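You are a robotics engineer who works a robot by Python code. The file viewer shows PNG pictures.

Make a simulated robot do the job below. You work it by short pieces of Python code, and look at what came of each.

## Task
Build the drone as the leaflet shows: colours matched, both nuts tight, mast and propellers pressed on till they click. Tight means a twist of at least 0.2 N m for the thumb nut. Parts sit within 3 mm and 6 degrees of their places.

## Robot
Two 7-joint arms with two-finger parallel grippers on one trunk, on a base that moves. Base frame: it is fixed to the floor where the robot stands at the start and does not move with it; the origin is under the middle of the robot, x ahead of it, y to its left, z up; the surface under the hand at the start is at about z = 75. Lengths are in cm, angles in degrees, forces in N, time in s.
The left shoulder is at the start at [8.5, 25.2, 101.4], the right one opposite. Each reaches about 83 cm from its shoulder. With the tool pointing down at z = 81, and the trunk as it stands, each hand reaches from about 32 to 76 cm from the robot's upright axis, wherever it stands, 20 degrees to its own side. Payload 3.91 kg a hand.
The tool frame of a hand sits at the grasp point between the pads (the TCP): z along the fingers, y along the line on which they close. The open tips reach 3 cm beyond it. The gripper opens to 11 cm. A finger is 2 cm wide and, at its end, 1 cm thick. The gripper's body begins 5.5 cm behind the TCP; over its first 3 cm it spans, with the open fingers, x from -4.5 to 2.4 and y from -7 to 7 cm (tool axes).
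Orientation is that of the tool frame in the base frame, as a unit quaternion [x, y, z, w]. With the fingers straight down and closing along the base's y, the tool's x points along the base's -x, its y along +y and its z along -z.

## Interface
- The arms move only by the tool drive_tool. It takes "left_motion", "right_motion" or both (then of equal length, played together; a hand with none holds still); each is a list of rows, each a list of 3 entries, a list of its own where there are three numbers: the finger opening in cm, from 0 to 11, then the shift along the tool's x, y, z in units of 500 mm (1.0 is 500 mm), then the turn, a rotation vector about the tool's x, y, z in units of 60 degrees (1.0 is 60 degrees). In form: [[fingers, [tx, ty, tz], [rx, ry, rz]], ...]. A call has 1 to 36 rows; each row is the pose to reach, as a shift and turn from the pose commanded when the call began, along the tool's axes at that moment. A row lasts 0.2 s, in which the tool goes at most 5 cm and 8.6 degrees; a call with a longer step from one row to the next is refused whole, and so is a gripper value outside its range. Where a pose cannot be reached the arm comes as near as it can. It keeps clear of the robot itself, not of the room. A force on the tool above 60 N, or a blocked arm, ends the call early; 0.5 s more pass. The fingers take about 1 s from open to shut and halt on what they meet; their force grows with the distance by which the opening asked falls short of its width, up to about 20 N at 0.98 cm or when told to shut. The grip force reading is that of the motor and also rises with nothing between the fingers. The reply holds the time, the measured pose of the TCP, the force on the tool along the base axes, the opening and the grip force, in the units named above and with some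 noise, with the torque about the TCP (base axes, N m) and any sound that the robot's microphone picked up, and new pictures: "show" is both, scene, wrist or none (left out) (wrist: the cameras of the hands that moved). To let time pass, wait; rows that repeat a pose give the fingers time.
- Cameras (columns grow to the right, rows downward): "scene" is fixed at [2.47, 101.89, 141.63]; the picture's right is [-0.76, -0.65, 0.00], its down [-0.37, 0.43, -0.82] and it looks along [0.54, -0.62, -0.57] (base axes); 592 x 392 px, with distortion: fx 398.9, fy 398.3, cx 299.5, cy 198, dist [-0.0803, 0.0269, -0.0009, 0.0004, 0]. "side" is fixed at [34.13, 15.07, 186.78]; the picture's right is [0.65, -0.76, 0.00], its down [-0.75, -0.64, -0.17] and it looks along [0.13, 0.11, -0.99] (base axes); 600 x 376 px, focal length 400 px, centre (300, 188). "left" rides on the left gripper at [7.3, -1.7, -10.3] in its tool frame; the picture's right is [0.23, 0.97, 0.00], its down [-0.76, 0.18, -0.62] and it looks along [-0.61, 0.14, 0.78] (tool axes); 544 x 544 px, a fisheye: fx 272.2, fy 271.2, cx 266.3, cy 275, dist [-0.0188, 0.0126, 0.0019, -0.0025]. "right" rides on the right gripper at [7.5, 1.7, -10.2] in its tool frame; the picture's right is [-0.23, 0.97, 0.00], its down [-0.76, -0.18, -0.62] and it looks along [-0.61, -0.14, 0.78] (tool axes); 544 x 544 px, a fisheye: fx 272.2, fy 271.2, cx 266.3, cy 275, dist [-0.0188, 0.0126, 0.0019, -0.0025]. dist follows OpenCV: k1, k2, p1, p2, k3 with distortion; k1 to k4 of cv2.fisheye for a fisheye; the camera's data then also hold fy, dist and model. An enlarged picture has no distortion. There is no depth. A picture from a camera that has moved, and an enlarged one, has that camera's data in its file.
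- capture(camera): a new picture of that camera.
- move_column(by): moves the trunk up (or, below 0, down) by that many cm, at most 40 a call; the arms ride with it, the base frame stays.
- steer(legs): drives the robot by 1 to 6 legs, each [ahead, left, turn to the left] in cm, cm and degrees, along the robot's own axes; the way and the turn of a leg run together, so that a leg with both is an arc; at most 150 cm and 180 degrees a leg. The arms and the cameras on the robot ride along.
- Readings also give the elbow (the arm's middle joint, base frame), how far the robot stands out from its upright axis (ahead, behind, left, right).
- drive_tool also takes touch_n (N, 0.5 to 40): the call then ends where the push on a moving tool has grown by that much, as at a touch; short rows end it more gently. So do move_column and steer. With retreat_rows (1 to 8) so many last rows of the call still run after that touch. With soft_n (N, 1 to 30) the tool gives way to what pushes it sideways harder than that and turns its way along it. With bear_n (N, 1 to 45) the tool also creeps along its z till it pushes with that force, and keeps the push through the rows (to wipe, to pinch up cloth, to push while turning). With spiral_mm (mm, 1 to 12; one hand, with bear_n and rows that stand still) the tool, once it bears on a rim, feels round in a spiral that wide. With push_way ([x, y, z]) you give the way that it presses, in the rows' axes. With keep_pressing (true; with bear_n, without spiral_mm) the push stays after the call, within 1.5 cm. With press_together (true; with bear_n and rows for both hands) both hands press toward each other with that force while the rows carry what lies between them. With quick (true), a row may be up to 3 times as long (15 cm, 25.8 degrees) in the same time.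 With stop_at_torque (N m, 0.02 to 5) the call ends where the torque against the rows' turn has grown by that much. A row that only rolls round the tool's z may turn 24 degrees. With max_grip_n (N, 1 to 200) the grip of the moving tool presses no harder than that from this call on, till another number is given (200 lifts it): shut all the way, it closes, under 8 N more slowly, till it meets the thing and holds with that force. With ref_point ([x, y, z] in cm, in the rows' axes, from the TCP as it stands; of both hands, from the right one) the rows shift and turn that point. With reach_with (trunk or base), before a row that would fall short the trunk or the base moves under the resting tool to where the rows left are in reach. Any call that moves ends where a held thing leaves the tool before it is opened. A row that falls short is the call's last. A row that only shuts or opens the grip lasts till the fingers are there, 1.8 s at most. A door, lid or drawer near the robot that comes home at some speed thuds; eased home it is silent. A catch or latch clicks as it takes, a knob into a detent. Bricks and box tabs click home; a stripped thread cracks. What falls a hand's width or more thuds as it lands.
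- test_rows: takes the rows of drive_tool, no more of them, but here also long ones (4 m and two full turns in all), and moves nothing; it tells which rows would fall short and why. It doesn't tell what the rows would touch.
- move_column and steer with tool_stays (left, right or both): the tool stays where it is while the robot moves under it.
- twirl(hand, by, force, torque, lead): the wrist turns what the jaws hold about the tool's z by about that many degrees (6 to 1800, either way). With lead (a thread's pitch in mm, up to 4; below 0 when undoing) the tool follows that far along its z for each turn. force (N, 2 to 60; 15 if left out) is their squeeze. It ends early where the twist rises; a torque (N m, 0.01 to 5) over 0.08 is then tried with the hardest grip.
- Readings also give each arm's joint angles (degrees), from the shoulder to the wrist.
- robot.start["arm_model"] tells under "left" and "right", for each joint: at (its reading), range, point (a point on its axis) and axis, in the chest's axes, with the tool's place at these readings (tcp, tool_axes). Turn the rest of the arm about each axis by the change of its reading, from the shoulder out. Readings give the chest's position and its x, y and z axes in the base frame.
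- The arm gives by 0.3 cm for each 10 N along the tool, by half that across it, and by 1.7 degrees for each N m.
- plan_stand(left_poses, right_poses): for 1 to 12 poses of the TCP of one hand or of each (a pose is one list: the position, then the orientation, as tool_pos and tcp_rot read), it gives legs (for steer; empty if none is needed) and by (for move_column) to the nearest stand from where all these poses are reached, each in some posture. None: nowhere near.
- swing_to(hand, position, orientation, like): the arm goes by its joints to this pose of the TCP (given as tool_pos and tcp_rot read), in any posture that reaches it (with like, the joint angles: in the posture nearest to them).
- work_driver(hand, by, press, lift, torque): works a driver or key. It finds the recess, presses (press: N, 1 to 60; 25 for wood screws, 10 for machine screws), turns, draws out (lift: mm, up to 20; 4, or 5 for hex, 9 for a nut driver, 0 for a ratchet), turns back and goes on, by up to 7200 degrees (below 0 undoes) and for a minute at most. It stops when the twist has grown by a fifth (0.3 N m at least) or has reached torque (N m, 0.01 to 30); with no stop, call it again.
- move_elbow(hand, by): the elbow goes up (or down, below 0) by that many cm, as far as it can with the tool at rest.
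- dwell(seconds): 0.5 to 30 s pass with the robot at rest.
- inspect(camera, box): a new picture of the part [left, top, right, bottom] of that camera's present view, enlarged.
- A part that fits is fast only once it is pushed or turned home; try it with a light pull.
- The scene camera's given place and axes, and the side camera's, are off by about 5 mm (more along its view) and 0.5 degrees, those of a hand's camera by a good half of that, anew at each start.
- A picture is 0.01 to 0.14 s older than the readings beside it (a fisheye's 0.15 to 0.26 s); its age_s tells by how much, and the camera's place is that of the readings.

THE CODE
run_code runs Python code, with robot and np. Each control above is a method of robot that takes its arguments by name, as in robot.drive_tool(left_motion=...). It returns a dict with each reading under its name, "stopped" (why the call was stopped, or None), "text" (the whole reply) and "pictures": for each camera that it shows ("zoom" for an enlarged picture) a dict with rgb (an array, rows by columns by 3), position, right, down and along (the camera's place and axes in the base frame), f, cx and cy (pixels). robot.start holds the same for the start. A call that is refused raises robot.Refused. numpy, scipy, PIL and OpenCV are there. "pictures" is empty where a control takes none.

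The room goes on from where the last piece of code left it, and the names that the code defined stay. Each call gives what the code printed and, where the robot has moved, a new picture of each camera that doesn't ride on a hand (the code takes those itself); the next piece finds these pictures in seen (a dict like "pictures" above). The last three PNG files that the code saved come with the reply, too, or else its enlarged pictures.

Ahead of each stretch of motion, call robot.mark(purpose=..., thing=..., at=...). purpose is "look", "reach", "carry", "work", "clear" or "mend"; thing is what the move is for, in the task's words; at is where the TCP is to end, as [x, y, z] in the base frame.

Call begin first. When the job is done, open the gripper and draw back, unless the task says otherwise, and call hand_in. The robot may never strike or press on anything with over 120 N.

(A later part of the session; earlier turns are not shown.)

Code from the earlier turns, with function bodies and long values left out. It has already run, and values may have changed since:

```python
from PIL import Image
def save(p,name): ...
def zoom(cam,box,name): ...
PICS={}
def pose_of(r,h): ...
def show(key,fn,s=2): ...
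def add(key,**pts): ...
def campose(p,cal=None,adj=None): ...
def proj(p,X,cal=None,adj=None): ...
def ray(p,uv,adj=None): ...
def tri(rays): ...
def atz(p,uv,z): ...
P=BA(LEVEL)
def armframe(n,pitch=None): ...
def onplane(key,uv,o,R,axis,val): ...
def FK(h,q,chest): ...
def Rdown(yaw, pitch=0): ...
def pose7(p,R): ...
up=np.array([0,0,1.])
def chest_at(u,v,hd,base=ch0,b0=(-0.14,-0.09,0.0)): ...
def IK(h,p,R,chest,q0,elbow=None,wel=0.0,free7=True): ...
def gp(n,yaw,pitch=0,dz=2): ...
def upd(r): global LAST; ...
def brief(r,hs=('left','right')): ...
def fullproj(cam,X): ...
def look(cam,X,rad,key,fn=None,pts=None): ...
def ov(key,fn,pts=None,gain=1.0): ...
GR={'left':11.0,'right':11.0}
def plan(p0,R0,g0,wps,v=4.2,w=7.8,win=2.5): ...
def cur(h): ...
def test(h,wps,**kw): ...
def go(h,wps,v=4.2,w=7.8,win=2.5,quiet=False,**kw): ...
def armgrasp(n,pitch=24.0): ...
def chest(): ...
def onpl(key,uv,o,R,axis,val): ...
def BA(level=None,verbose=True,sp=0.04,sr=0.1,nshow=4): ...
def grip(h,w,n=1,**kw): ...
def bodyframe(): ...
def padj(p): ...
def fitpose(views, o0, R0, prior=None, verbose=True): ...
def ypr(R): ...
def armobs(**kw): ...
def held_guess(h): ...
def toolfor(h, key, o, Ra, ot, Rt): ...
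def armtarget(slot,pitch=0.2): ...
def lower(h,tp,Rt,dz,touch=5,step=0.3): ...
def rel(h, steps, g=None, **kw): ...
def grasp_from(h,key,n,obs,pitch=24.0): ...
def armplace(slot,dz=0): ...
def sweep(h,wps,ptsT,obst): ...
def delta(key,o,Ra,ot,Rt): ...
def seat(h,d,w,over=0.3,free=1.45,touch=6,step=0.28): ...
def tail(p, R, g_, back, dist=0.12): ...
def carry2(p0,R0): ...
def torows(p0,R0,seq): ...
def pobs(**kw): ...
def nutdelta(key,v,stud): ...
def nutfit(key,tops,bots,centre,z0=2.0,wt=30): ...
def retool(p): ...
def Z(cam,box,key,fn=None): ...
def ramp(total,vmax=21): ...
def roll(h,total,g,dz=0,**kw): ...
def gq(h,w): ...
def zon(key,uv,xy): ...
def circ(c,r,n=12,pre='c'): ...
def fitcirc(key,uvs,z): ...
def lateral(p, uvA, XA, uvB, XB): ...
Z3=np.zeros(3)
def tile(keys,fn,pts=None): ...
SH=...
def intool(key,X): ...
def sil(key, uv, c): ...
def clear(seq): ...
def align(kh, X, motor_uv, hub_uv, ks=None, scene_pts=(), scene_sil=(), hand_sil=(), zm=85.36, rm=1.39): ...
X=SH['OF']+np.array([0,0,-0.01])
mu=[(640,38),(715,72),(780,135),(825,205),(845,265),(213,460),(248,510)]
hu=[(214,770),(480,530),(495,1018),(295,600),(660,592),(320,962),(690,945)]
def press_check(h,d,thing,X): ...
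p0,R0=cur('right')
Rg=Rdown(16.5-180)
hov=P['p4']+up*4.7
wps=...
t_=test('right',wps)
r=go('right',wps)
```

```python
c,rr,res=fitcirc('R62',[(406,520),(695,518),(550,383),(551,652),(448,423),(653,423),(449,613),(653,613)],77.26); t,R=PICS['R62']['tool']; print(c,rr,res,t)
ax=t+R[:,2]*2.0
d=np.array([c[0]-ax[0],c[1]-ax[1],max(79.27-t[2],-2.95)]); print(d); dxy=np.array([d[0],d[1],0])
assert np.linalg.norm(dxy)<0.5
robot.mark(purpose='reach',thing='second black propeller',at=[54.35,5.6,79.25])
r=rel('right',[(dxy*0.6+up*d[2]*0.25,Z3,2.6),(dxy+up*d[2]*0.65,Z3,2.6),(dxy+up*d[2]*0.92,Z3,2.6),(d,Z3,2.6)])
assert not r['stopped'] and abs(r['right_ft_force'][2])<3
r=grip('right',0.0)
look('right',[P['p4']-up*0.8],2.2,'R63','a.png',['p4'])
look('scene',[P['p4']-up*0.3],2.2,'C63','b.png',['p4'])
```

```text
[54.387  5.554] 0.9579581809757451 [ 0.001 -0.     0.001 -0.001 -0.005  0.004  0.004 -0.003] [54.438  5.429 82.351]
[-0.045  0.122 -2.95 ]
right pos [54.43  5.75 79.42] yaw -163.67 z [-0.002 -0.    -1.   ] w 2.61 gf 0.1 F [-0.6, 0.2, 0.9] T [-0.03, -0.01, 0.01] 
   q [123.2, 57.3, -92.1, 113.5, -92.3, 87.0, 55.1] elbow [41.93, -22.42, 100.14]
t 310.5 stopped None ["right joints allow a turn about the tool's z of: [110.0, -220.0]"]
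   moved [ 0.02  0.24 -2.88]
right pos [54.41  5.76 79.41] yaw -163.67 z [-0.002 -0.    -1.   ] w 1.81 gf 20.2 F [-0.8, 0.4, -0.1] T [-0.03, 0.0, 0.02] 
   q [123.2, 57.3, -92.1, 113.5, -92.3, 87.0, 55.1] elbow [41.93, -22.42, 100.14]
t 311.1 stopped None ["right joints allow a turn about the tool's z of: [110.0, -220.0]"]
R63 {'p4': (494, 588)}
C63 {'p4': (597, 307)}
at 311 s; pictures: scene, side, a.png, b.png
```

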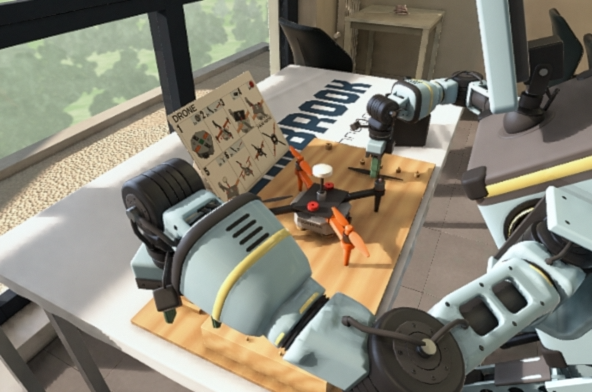

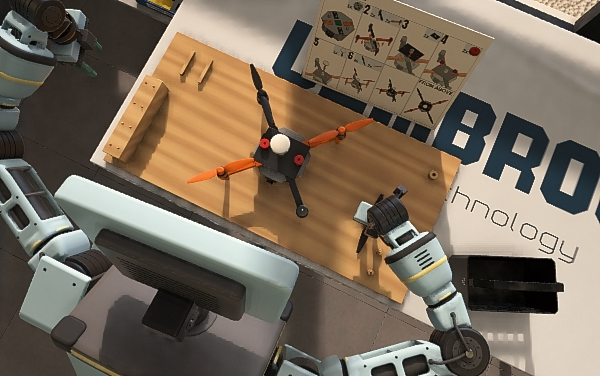

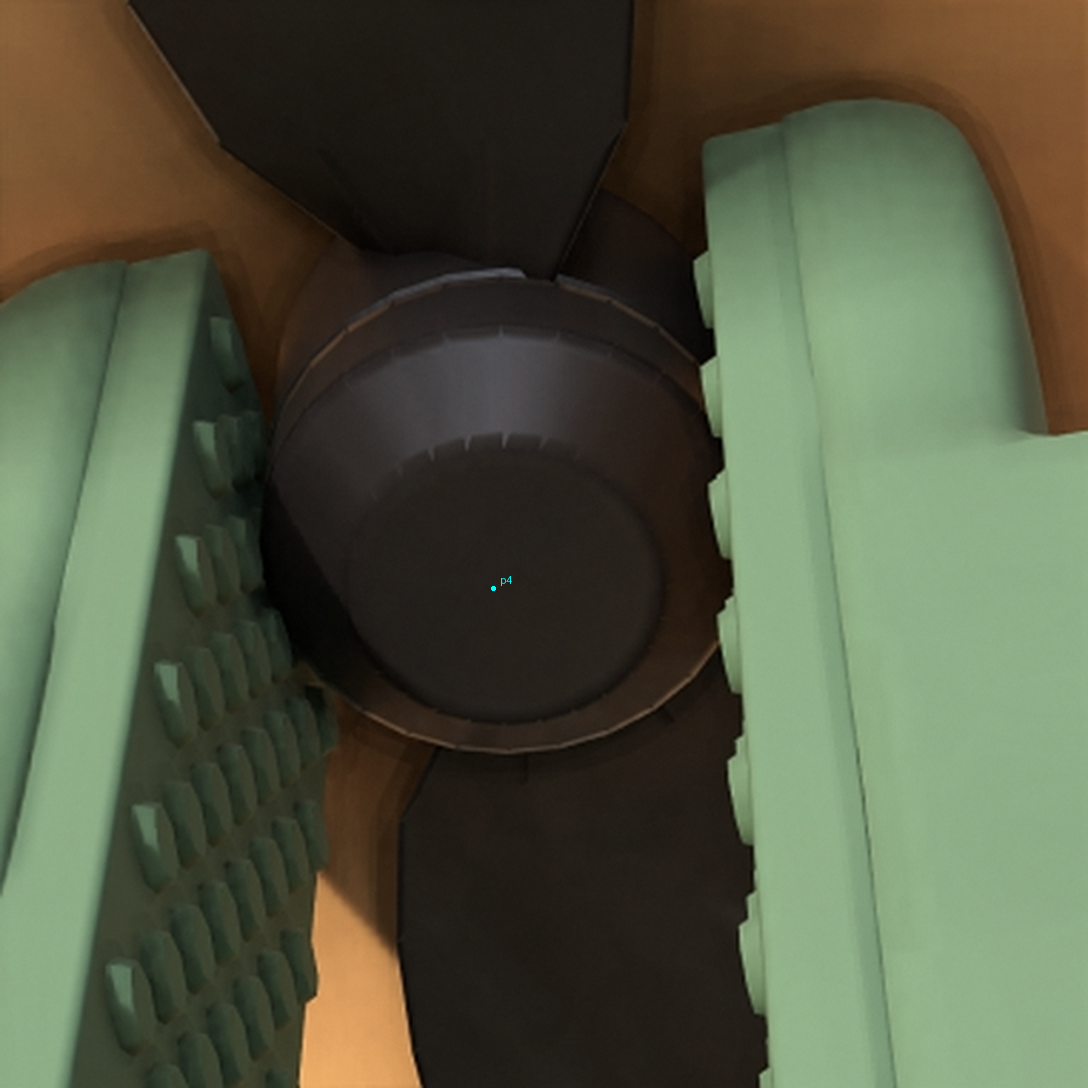

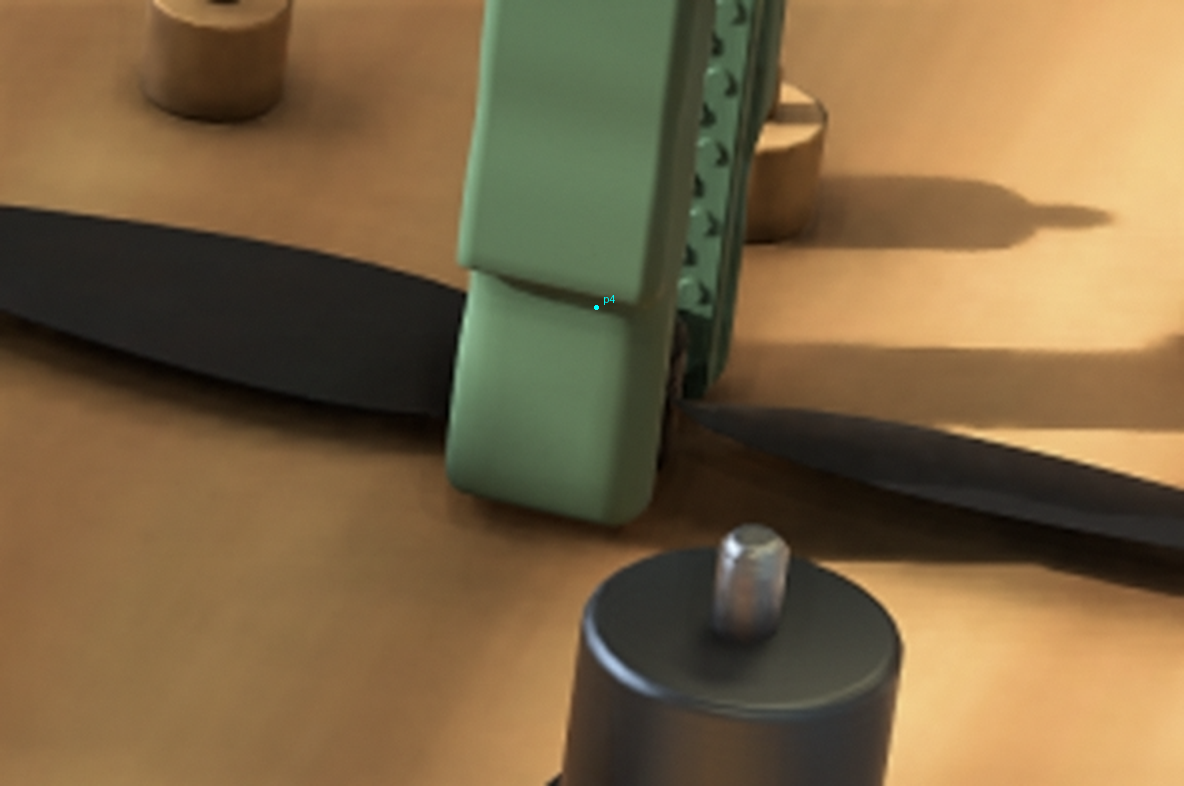

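```python
c,rr,res=fitcirc('R63',[(261,540),(500,326),(507,753),(345,372),(665,372),(370,712),(680,690)],77.26); print(c,rr,res,intool('R63',[*c,77.26]),PICS['R63']['tool'][0])
HUB=np.array([0,-0.04,2.05])
p0,R0=cur('right'); Ro=Rdown(-119.6); X=SH['BN']; tgt=X+up*(HUB[2]+1.36+1.15)
wps=[(p0+up*2.0,R0,0.,2.0),(p0+np.array([-0.8,1.2,10.8]),Rdown(-160),0.),(tgt+np.array([2.2,-3.4,1.4]),Rdown(-125),0.),(tgt+up*0.8,Ro,0.,2.5)]+tail(tgt,Ro,0.,up)+[(tgt,Ro,0.)]
assert 'every row' in test('right',wps)['text']
clear(plan(p0,R0,0.,wps))
robot.mark(purpose='carry',thing='second black propeller',at=[float(x) for x in X+up*2.5])
r=go('right',wps)
look('right',[X+up*1.5,X-up*2],2.1,'R64'); ov('R64','a.png',{'S':X},gain=1.5)
look('scene',[X+up*2,X-up*1],2.0,'C64'); ov('C64','b.png',{'S':X},gain=1.4)
```

```text
[54.309  5.577] 0.9605760473388274 [ 0.001 -0.013  0.007  0.009  0.007 -0.008 -0.003] [-0.062 -0.047  2.152] [54.388  5.548 79.412]
14 rows: every row is in reach
[54.4  5.8 79.8] mast 29.5 z 76.8 {'BF': 41.9, 'OF': 19.4, 'BN': 18.1, 'ON': 41.4}
[54.3  5.9 81.2] mast 29.4 z 78.2 {'BF': 41.7, 'OF': 19.3, 'BN': 18.0, 'ON': 41.3}
[54.1  6.2 84.2] mast 28.9 z 81.2 {'BF': 41.3, 'OF': 18.9, 'BN': 17.8, 'ON': 41.0}
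[53.7  6.9 87.6] mast 27.8 z 84.6 {'BF': 40.2, 'OF': 18.1, 'BN': 17.1, 'ON': 40.3}
[52.7  8.3 89.9] mast 25.5 z 86.9 {'BF': 38.1, 'OF': 16.4, 'BN': 15.7, 'ON': 38.7}
[51.3 10.4 90.9] mast 22.0 z 87.9 {'BF': 35.1, 'OF': 14.5, 'BN': 13.4, 'ON': 35.8}
[49.7 12.8 91.4] mast 18.2 z 88.4 {'BF': 32.0, 'OF': 13.3, 'BN': 10.5, 'ON': 31.9}
[48.  15.1 91.8] mast 14.5 z 88.8 {'BF': 29.2, 'OF': 13.4, 'BN': 7.5, 'ON': 27.9}
[46.5 17.4 92.1] mast 11.3 z 89.1 {'BF': 26.9, 'OF': 14.6, 'BN': 4.6, 'ON': 24.1}
[45.1 19.6 92.1] mast 9.0 z 89.1 {'BF': 25.3, 'OF': 16.4, 'BN': 2.2, 'ON': 20.9}
[44.2 20.9 91.6] mast 7.9 z 88.6 {'BF': 24.4, 'OF': 17.6, 'BN': 0.6, 'ON': 18.9}
[43.8 21.5 91.2] mast 7.6 z 88.2 {'BF': 24.1, 'OF': 18.1, 'BN': 0.3, 'ON': 18.1}
[43.8 21.5 91.1] mast 7.6 z 88.1 {'BF': 24.1, 'OF': 18.2, 'BN': 0.3, 'ON': 18.0}
[43.8 21.5 91. ] mast 7.6 z 88.0 {'BF': 24.1, 'OF': 18.2, 'BN': 0.3, 'ON': 18.0}
right pos [43.55 21.35 91.  ] yaw -119.49 z [-0.003  0.005 -1.   ] w 1.81 gf 19.8 F [-0.2, -0.3, 0.1] T [0.02, 0.03, 0.02] 
   q [133.3, 31.8, -83.1, 118.1, -78.4, 96.2, 42.1] elbow [47.64, -9.06, 105.66]
t 314.1 stopped None ["right joints allow a turn about the tool's z of: [130.0, -210.0]"]
   off aim [-0.26 -0.18 -0.04] [0.297 0.173 0.113]
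R64 {'S': (497, 432)}
C64 {'S': (562, 375)}
at 314 s; pictures: scene, side, a.png, b.png
```

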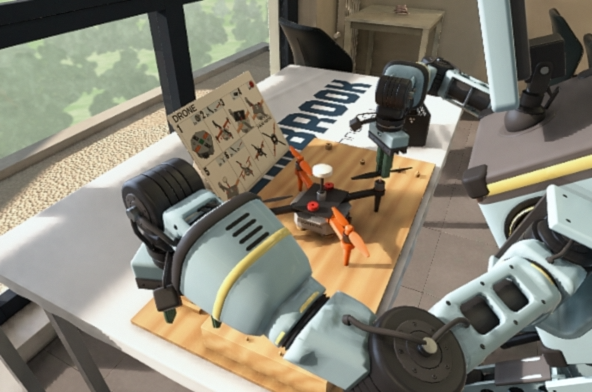

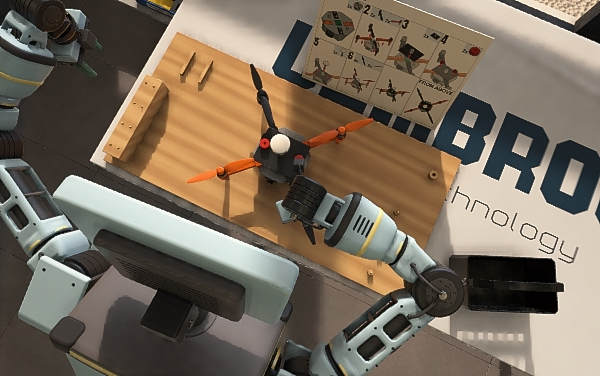

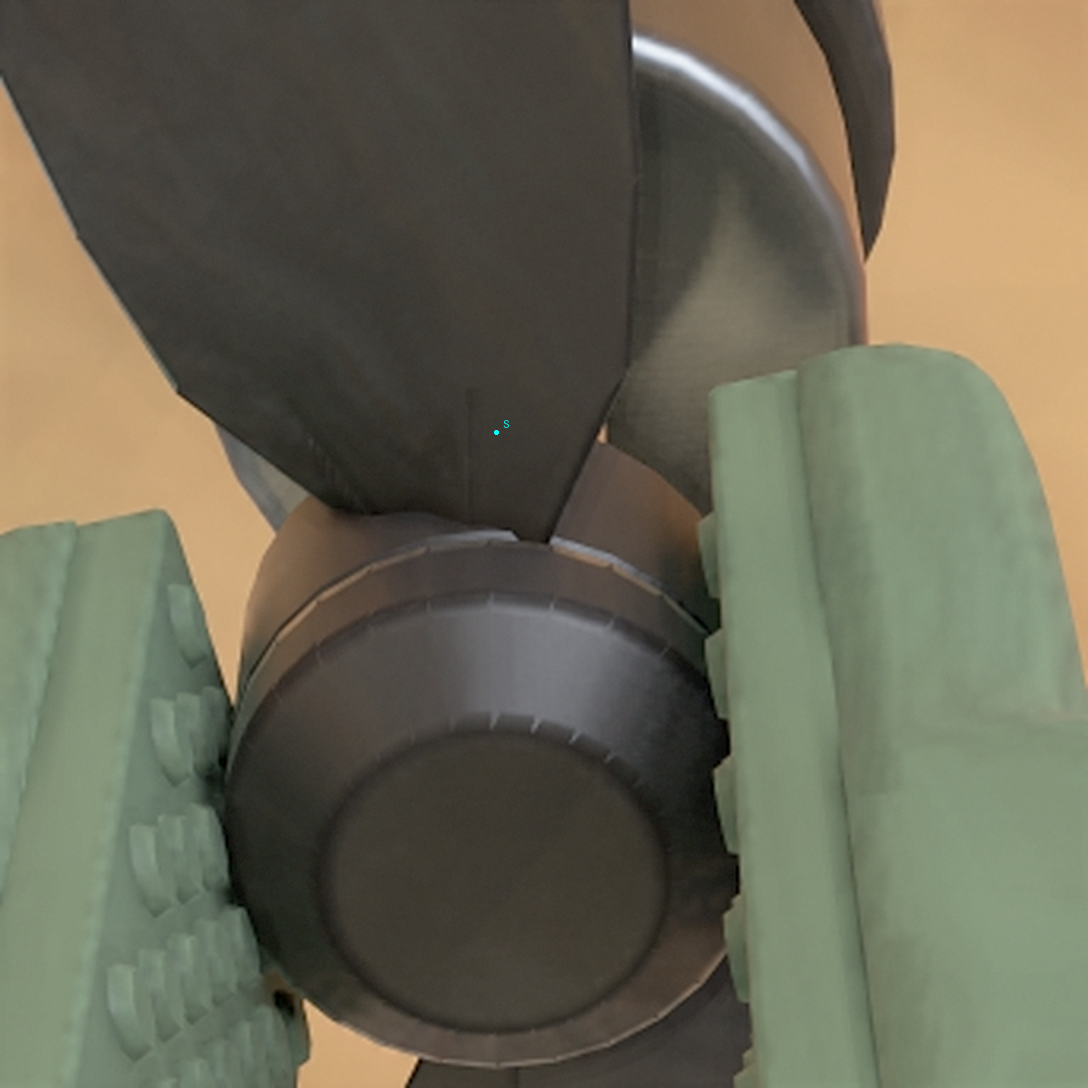

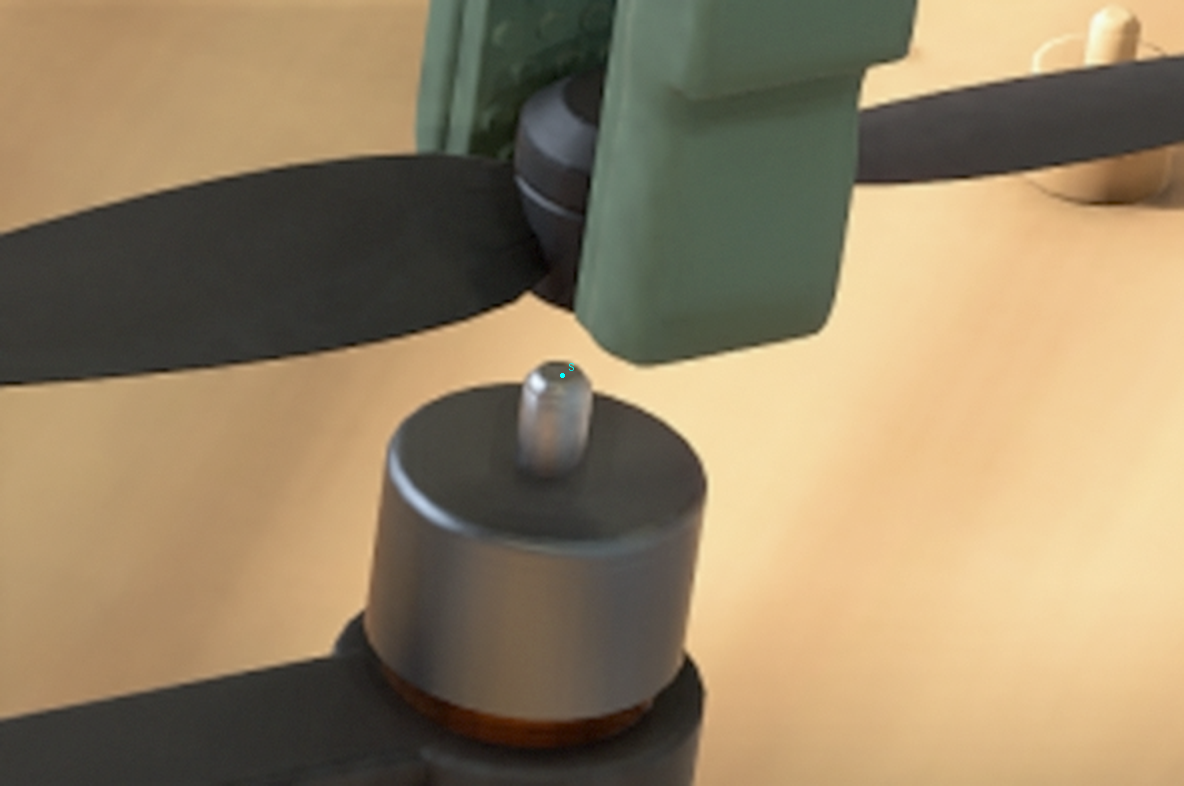

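```python
X=SH['BN'].copy(); s1,n1=sil('C64',(387,470),X); s2,n2=sil('C64',(707,490),X); print(s1,s2,n1)
X[:2]-=(s1+s2)/2*n1; X[2]+=0.02; print(X,proj(PICS['C64'],X))
mu=[(635,25),(715,58),(785,120),(835,200),(862,280),(868,335),(217,430),(240,485),(275,530)]
hu=[(226,820),(490,592),(500,1067),(310,655),(670,645),(330,1015),(690,992)]
HUB=np.array([0,-0.04,2.08])
d=align('R64',X,mu,hu)
d=align('R64',X,mu,hu,'C64',[((634,101),0.32)],[(515,150),(517,128)],[((607,430),0.3),((850,180),1.395)])
d=align('R64',X,mu,hu,'C64',[],[(515,150),(517,128)],[((607,430),0.3),((850,180),1.395)])
```

```text
-1.383746365757247 1.3654981072398618 [0.88  0.475]
[43.818 21.534 86.5  ] [[561.439 373.194]]
hub in tool [-0.019 -0.031  2.08 ] 0.9497372138346786
e [-0.027  0.155 -0.061] res [-0.2  0.5 -0.  -0.5 -0.   0.5 -0.3  0.4 -0.  -0.2  1.  -0.4] sd [0.02  0.026 0.07 ]
d [ 0.266  0.154 -2.057]
hub in tool [-0.019 -0.031  2.08 ] 0.9497372138346786
e [-0.018  0.169 -0.024] res [-0.1  0.5 -0.  -0.5 -0.   0.4  0.1  0.7  0.3  0.5  0.2  0.2  0.4 -0.4  0.2 -0.1  1.1 -0.2] sd [0.006 0.011 0.023]
d [ 0.258  0.14  -2.094]
hub in tool [-0.019 -0.031  2.08 ] 0.9497372138346786
e [-0.021  0.168 -0.044] res [ 0.1  0.7  0.  -0.5 -0.1  0.3 -0.   0.5  0.1  0.4  0.1 -0.2  0.4 -0.1  1.1 -0.3] sd [0.008 0.011 0.037]
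d [ 0.261  0.141 -2.075]
at 314 s; pictures: none, as the robot has not moved
```

```python
press_check('right',np.array([0.26,0.14,-2.08]),'second black propeller',X)
look('right',[X+up*0.5,X-up*2],2.1,'R65'); ov('R65','a.png',{'S':X},gain=1.5)
look('scene',[X+up*2,X-up*1],2.0,'C65'); ov('C65','b.png',{'S':X},gain=1.4)
```

```text
right pos [43.89 21.58 88.96] yaw -119.59 z [ 0.002  0.004 -1.   ] w 1.81 gf 19.8 F [0.2, 0.0, 0.8] T [0.0, -0.01, 0.01] 
   q [131.2, 31.8, -84.5, 118.4, -81.3, 95.0, 42.0] elbow [47.54, -9.18, 104.86]
t 316.5 stopped stopped in row 8 (right hand): the force on the tool changed by as much as was asked; the commanded pose now lies on the row's line, as far along as the tool got ["right joints allow a turn about the tool's z of: [130.0, -210.0]", 'heard: snap', "stopped in row 8 (right hand): the force on the tool changed by as much as was asked; the commanded pose now lies on the row's line, as far along as the tool got"]
   moved [ 0.34  0.23 -2.04]
right pos [43.89 21.58 88.96] yaw -119.59 z [ 0.002  0.004 -1.   ] w 1.81 gf 20.2 F [0.0, 0.2, -2.5] T [-0.04, 0.0, 0.03] 
   q [131.2, 31.8, -84.5, 118.4, -81.3, 95.0, 42.0] elbow [47.54, -9.18, 104.86]
t 317.3 stopped None ["right joints allow a turn about the tool's z of: [130.0, -210.0]"]
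   moved [0. 0. 0.]
pull 0.14636363636363636 ['right_mean force: [0.08, 0.15, -2.38]']
R65 {'S': (440, 506)}
C65 {'S': (561, 373)}
at 317 s; pictures: scene, side, a.png, b.png
```

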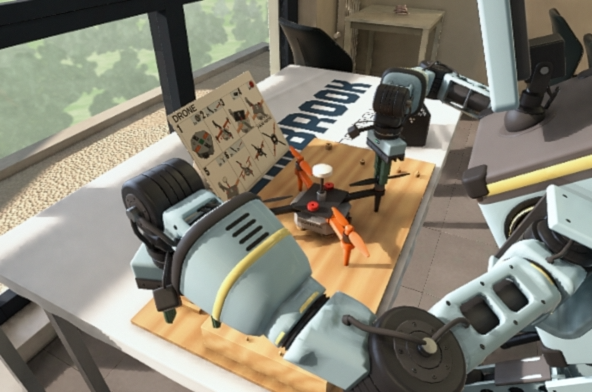

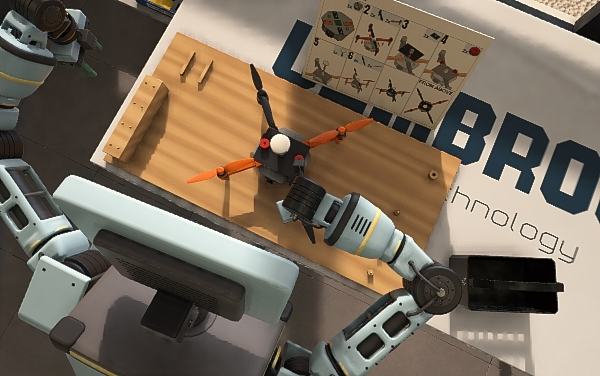

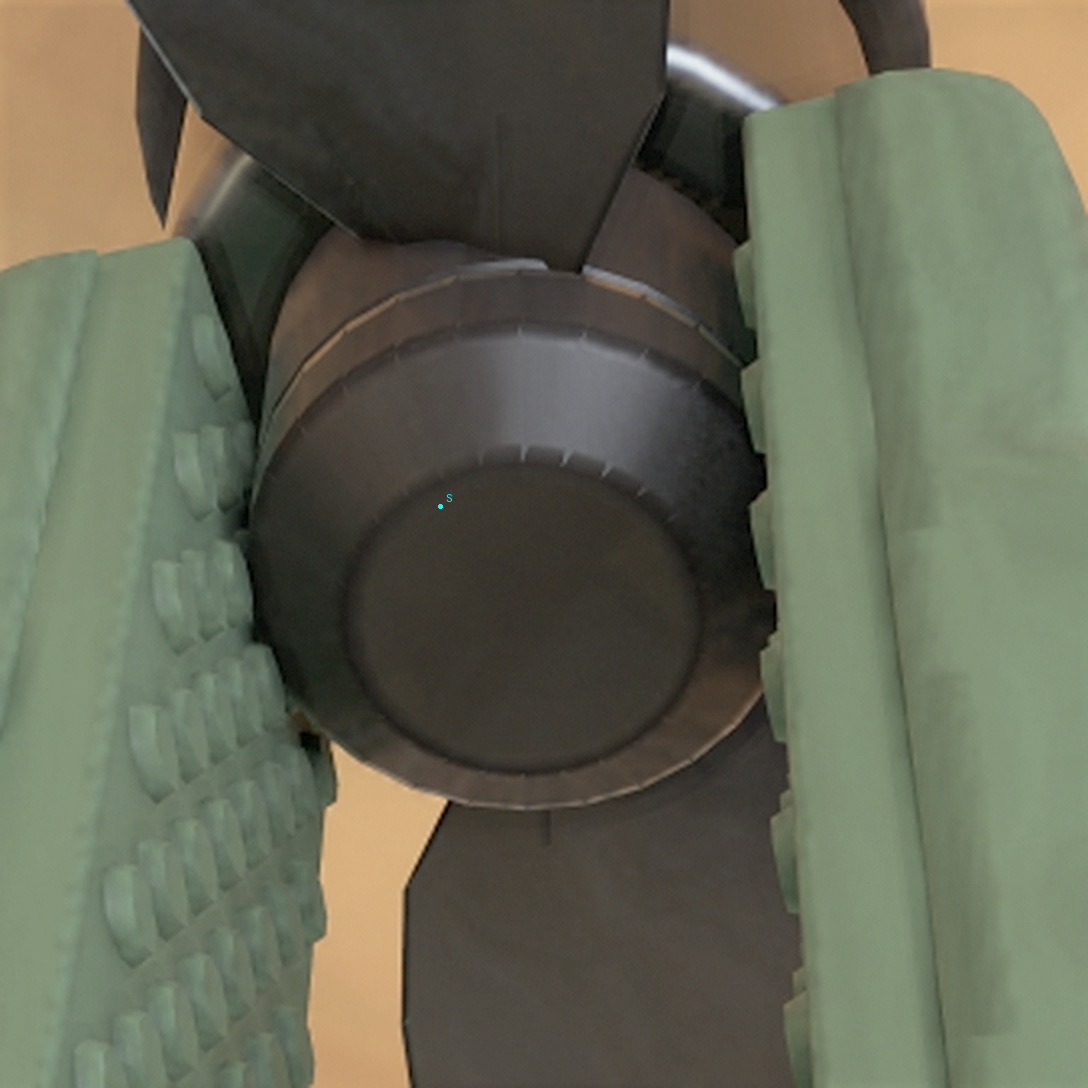

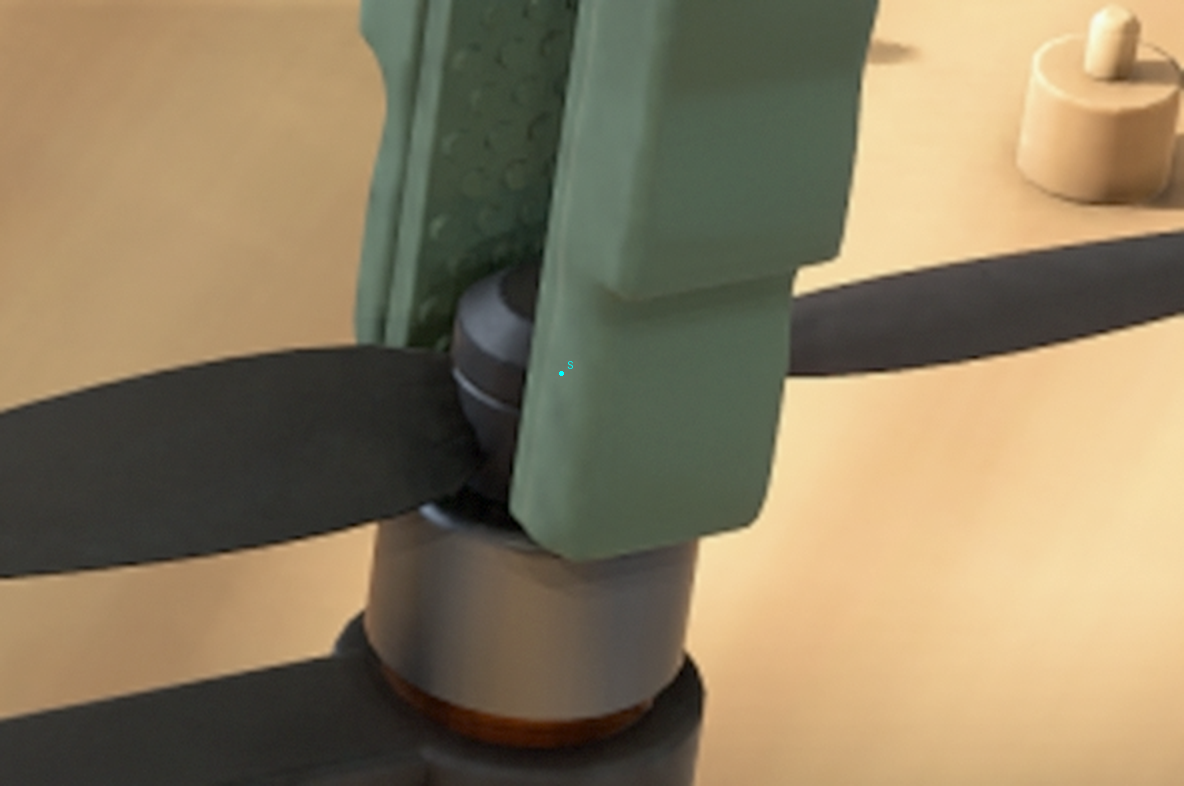

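```python
p0,R0=cur('right'); rest=np.array([48.,-1.,101.])
wps=[(p0+up*4.6,R0,3.0,2.5),(p0+np.array([0.8,-4,8.5]),Rdown(-124),4.0),(rest,Rdown(-140),6.0)]
GR['right']=3.0; t_=test('right',wps); GR['right']=0.
assert 'every row' in t_['text']
robot.mark(purpose='clear',thing='second black propeller',at=[float(x) for x in rest])
r=gq('right',3.0); print(r['right_width'],r['stopped'],[l for l in r['text'].split('\n') if 'heard' in l])
r=go('right',wps)
Z('side',[160,45,400,250],'S66'); ov('S66','a.png',None,gain=1.2)
Z('side',[295,0,500,130],'S66L'); ov('S66L','b.png',None,gain=1.3)
Z('scene',[255,135,415,270],'C66'); ov('C66','c.png',None,gain=1.2)
```

```text
11 rows: every row is in reach
3.02 None []
right pos [ 48.    -0.97 101.11] yaw -139.87 z [ 0.004 -0.001 -1.   ] w 6.03 gf 0.0 F [0.5, 0.7, 0.3] T [0.01, -0.01, -0.01] 
   q [144.5, 66.7, -77.3, 118.7, -67.3, 112.4, 32.6] elbow [37.05, -26.87, 107.2]
t 320.5 stopped None ["right joints allow a turn about the tool's z of: [140.0, -200.0]"]
   off aim [0.   0.03 0.11] [-0.029 -0.255  0.133]
at 320 s; pictures: scene, side, a.png, b.png, c.png
```

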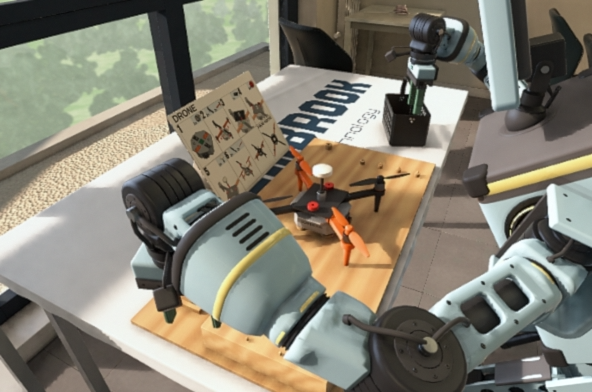

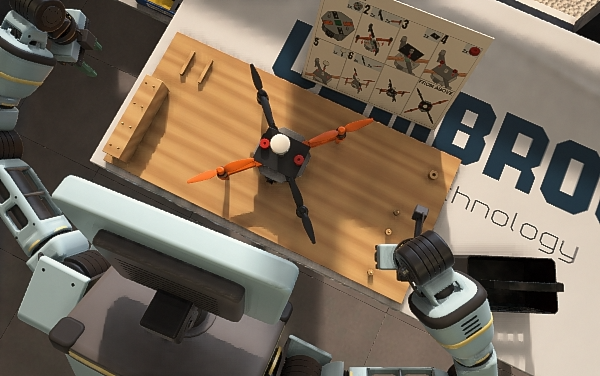

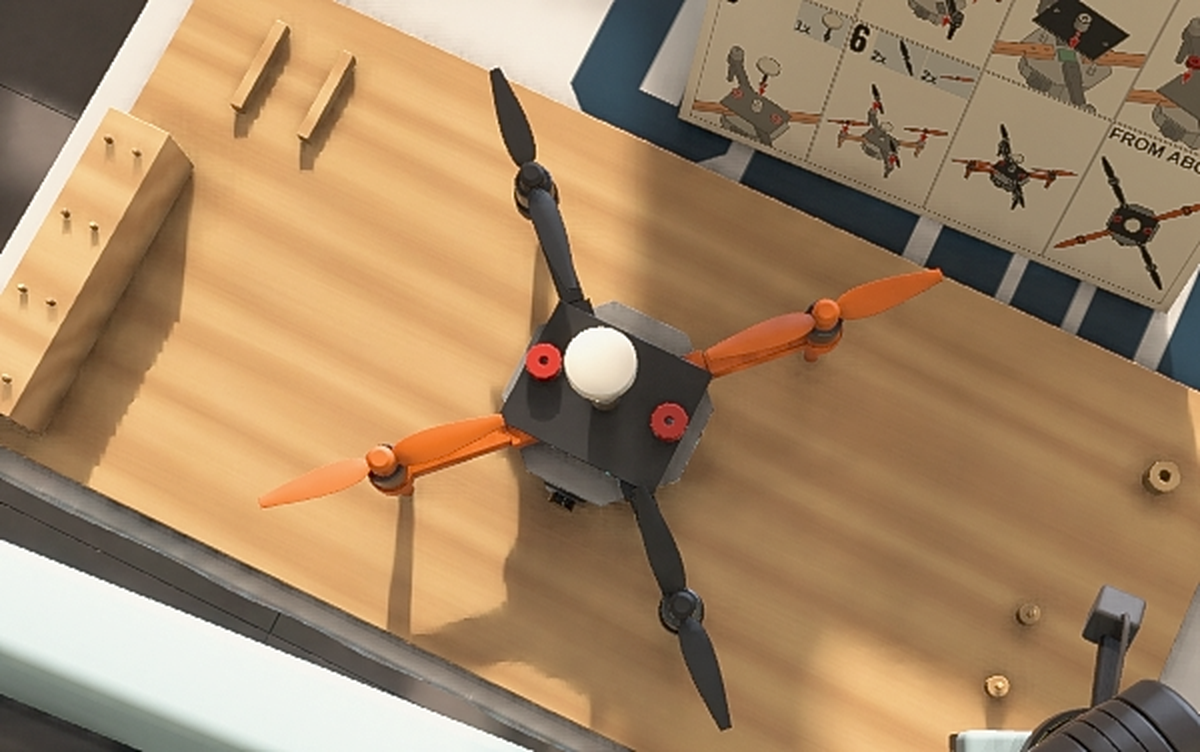

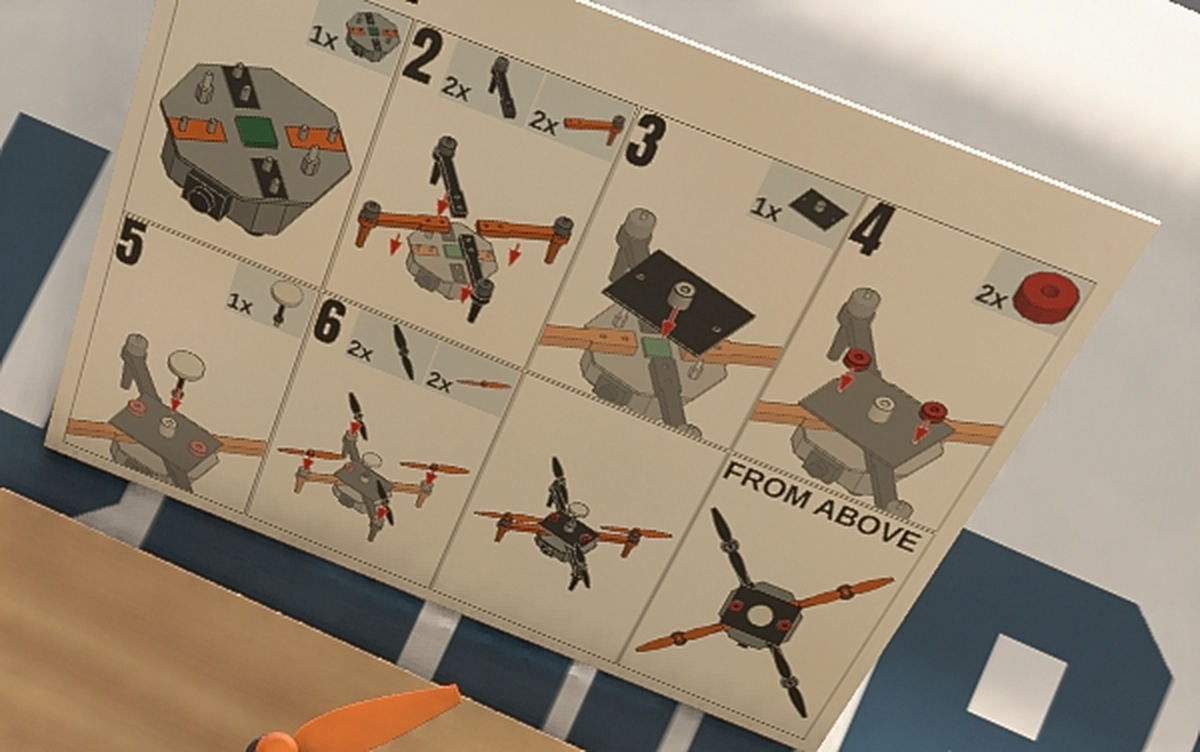

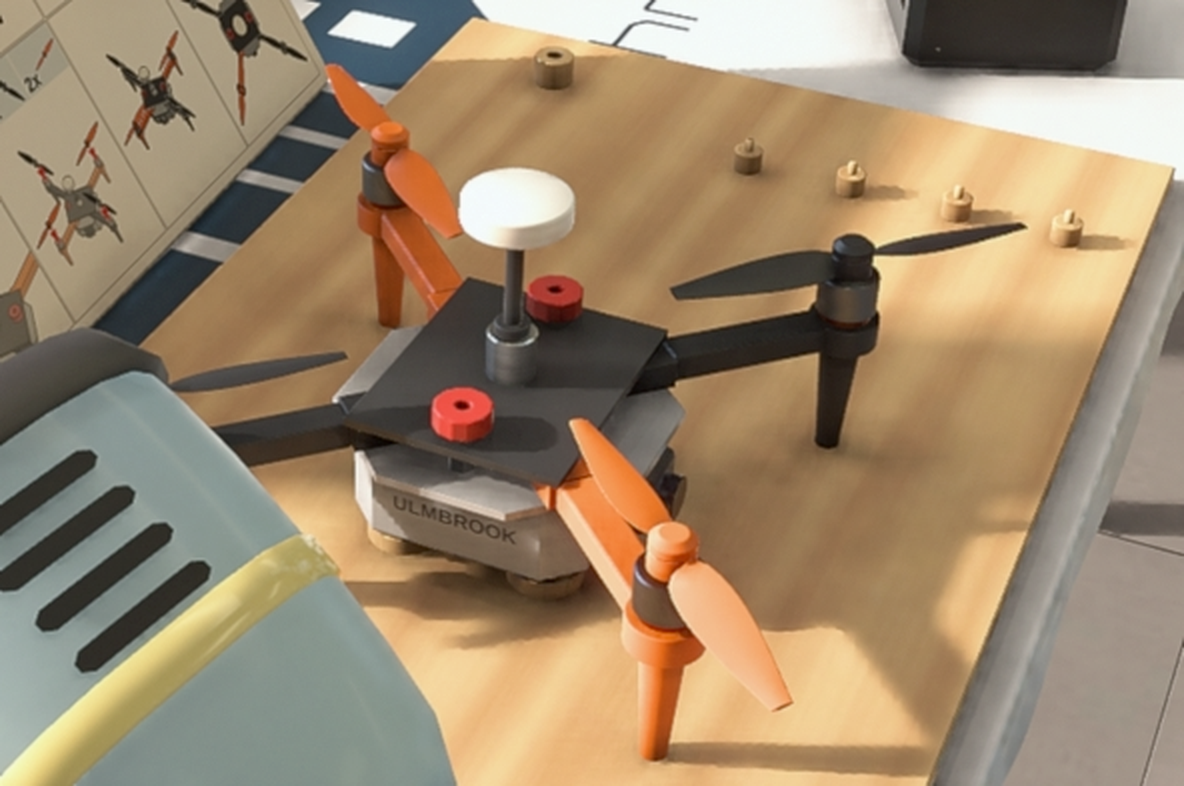

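```python
p=PICS['S66']
for n,(a,b,hd) in {'BF':((494,69),(535,174),60.36),'OF':((938,274),(827,311),-29.64),'BN':((726,728),(683,603),-119.64),'ON':((261,502),(381,459),150.36)}.items():
    A=atz(p,a,86.4); Hh=atz(p,b,87.3); v=A-Hh
    print(n,'hub',Hh,'off shaft',np.round(Hh[:2]-SH[n][:2],2),'blade heading %.1f arm %.1f len %.2f'%(np.degrees(np.arctan2(v[1],v[0])),hd,np.linalg.norm(v[:2])))
look('side',[P['B2']],6.5,'S67'); ov('S67','a.png',None)
look('scene',[P['B2']+up*1.5],6,'C67'); ov('C67','b.png',None,gain=1.2)
s0=robot.start['pictures']; c1=robot.capture(camera='side')['pictures']['side']['rgb']
k=[k for k in s0]; print(k)
Image.fromarray(np.concatenate([np.asarray(s0['side']['rgb']),np.asarray(c1)],0)).resize((900,1128)).save('c.png')
```

```text
BF hub [60.413 49.75  87.3  ] off shaft [ 0.07 -0.29] blade heading 61.6 arm 60.4 len 9.08
OF hub [66.303 27.411 87.3  ] off shaft [0.02 0.  ] blade heading -28.4 arm -29.6 len 8.65
BN hub [43.981 21.558 87.3  ] off shaft [0.17 0.03] blade heading -120.0 arm -119.6 len 8.90
ON hub [37.876 43.898 87.3  ] off shaft [ 0.02 -0.15] blade heading 149.7 arm 150.4 len 8.88
['scene', 'right', 'left', 'side']
at 320 s; pictures: a.png, b.png, c.png
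```

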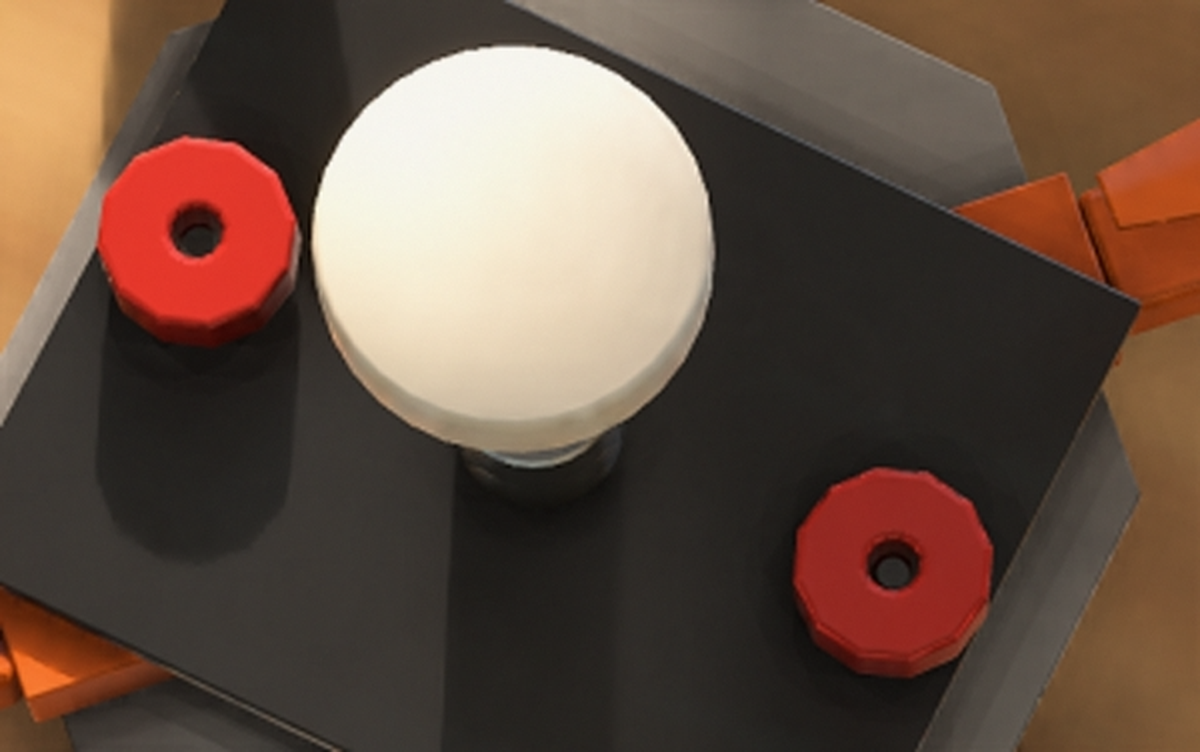

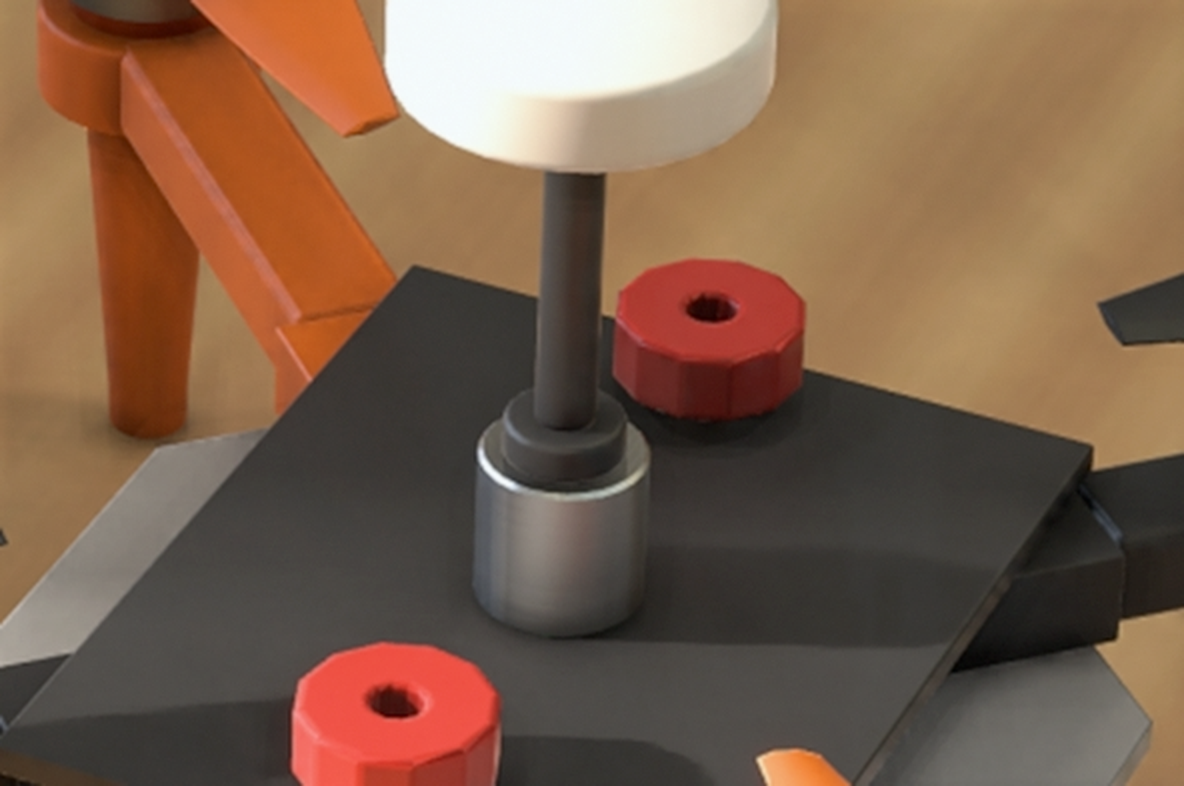

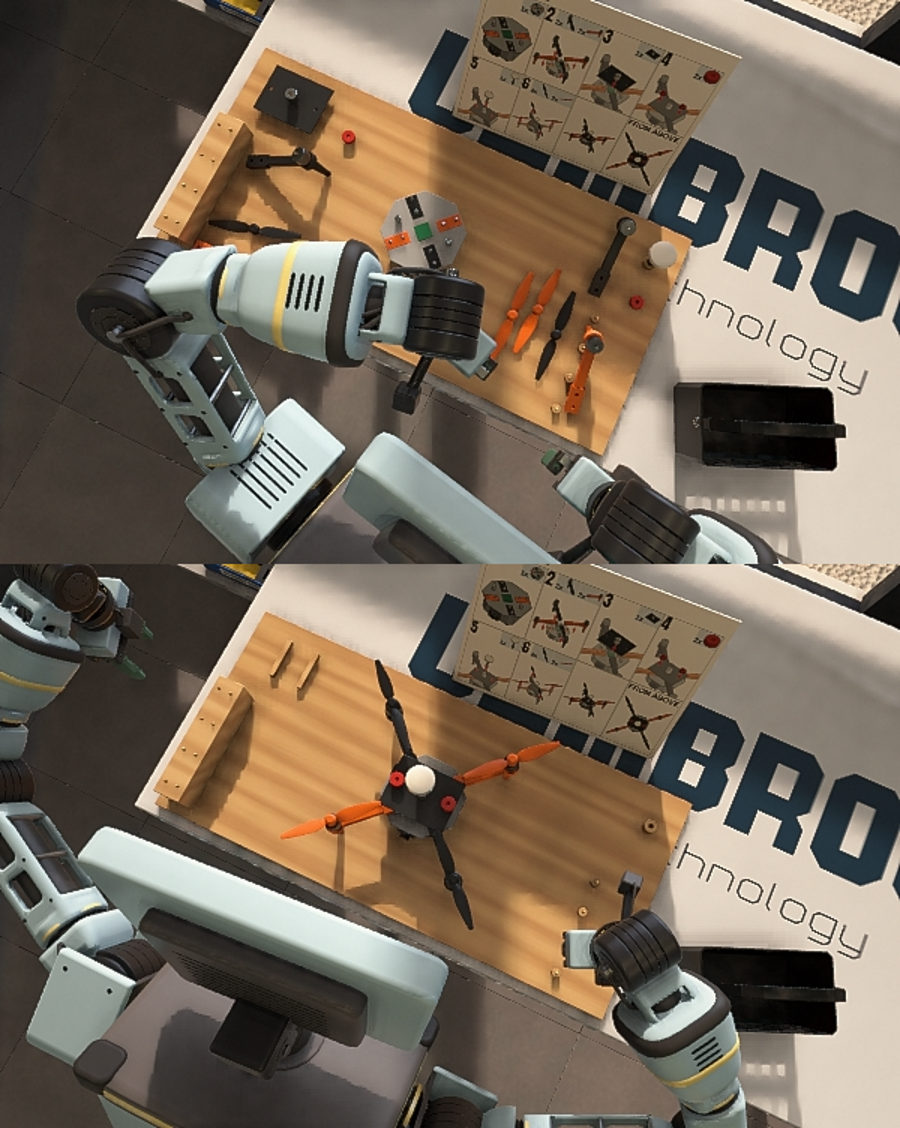

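```python
pts={}
for n,X in SH.items():
    look('side',[X],2.6,'S68'+n)
    pts.update({n:np.array([X[0],X[1],87.3])}); pts.update(circ([X[0],X[1],86.98],0.95,4,n[:0]+' '*(list(SH).index(n)+1)))
ims=[]
for n in SH:
    ov('S68'+n,'a.png',pts,gain=1.5); ims.append(Image.open('a.png').copy().crop((250,60,850,660)))
out=Image.new('RGB',(1200,1200))
for i,im in enumerate(ims): out.paste(im,((i%2)*600,(i//2)*600))
out.save('a.png')
```

```text
S68BF {'BF': (497, 342), ' 0': (577, 275), ' 1': (414, 286), ' 2': (423, 440), ' 3': (586, 429)}
S68OF {'OF': (514, 371), '  0': (585, 298), '  1': (420, 309), '  2': (435, 468), '  3': (600, 457)}
S68BN {'BN': (480, 391), '   0': (559, 304), '   1': (388, 316), '   2': (400, 487), '   3': (571, 474)}
S68ON {'ON': (482, 385), '    0': (571, 305), '    1': (402, 317), '    2': (408, 482), '    3': (577, 470)}
at 320 s; pictures: a.png
```

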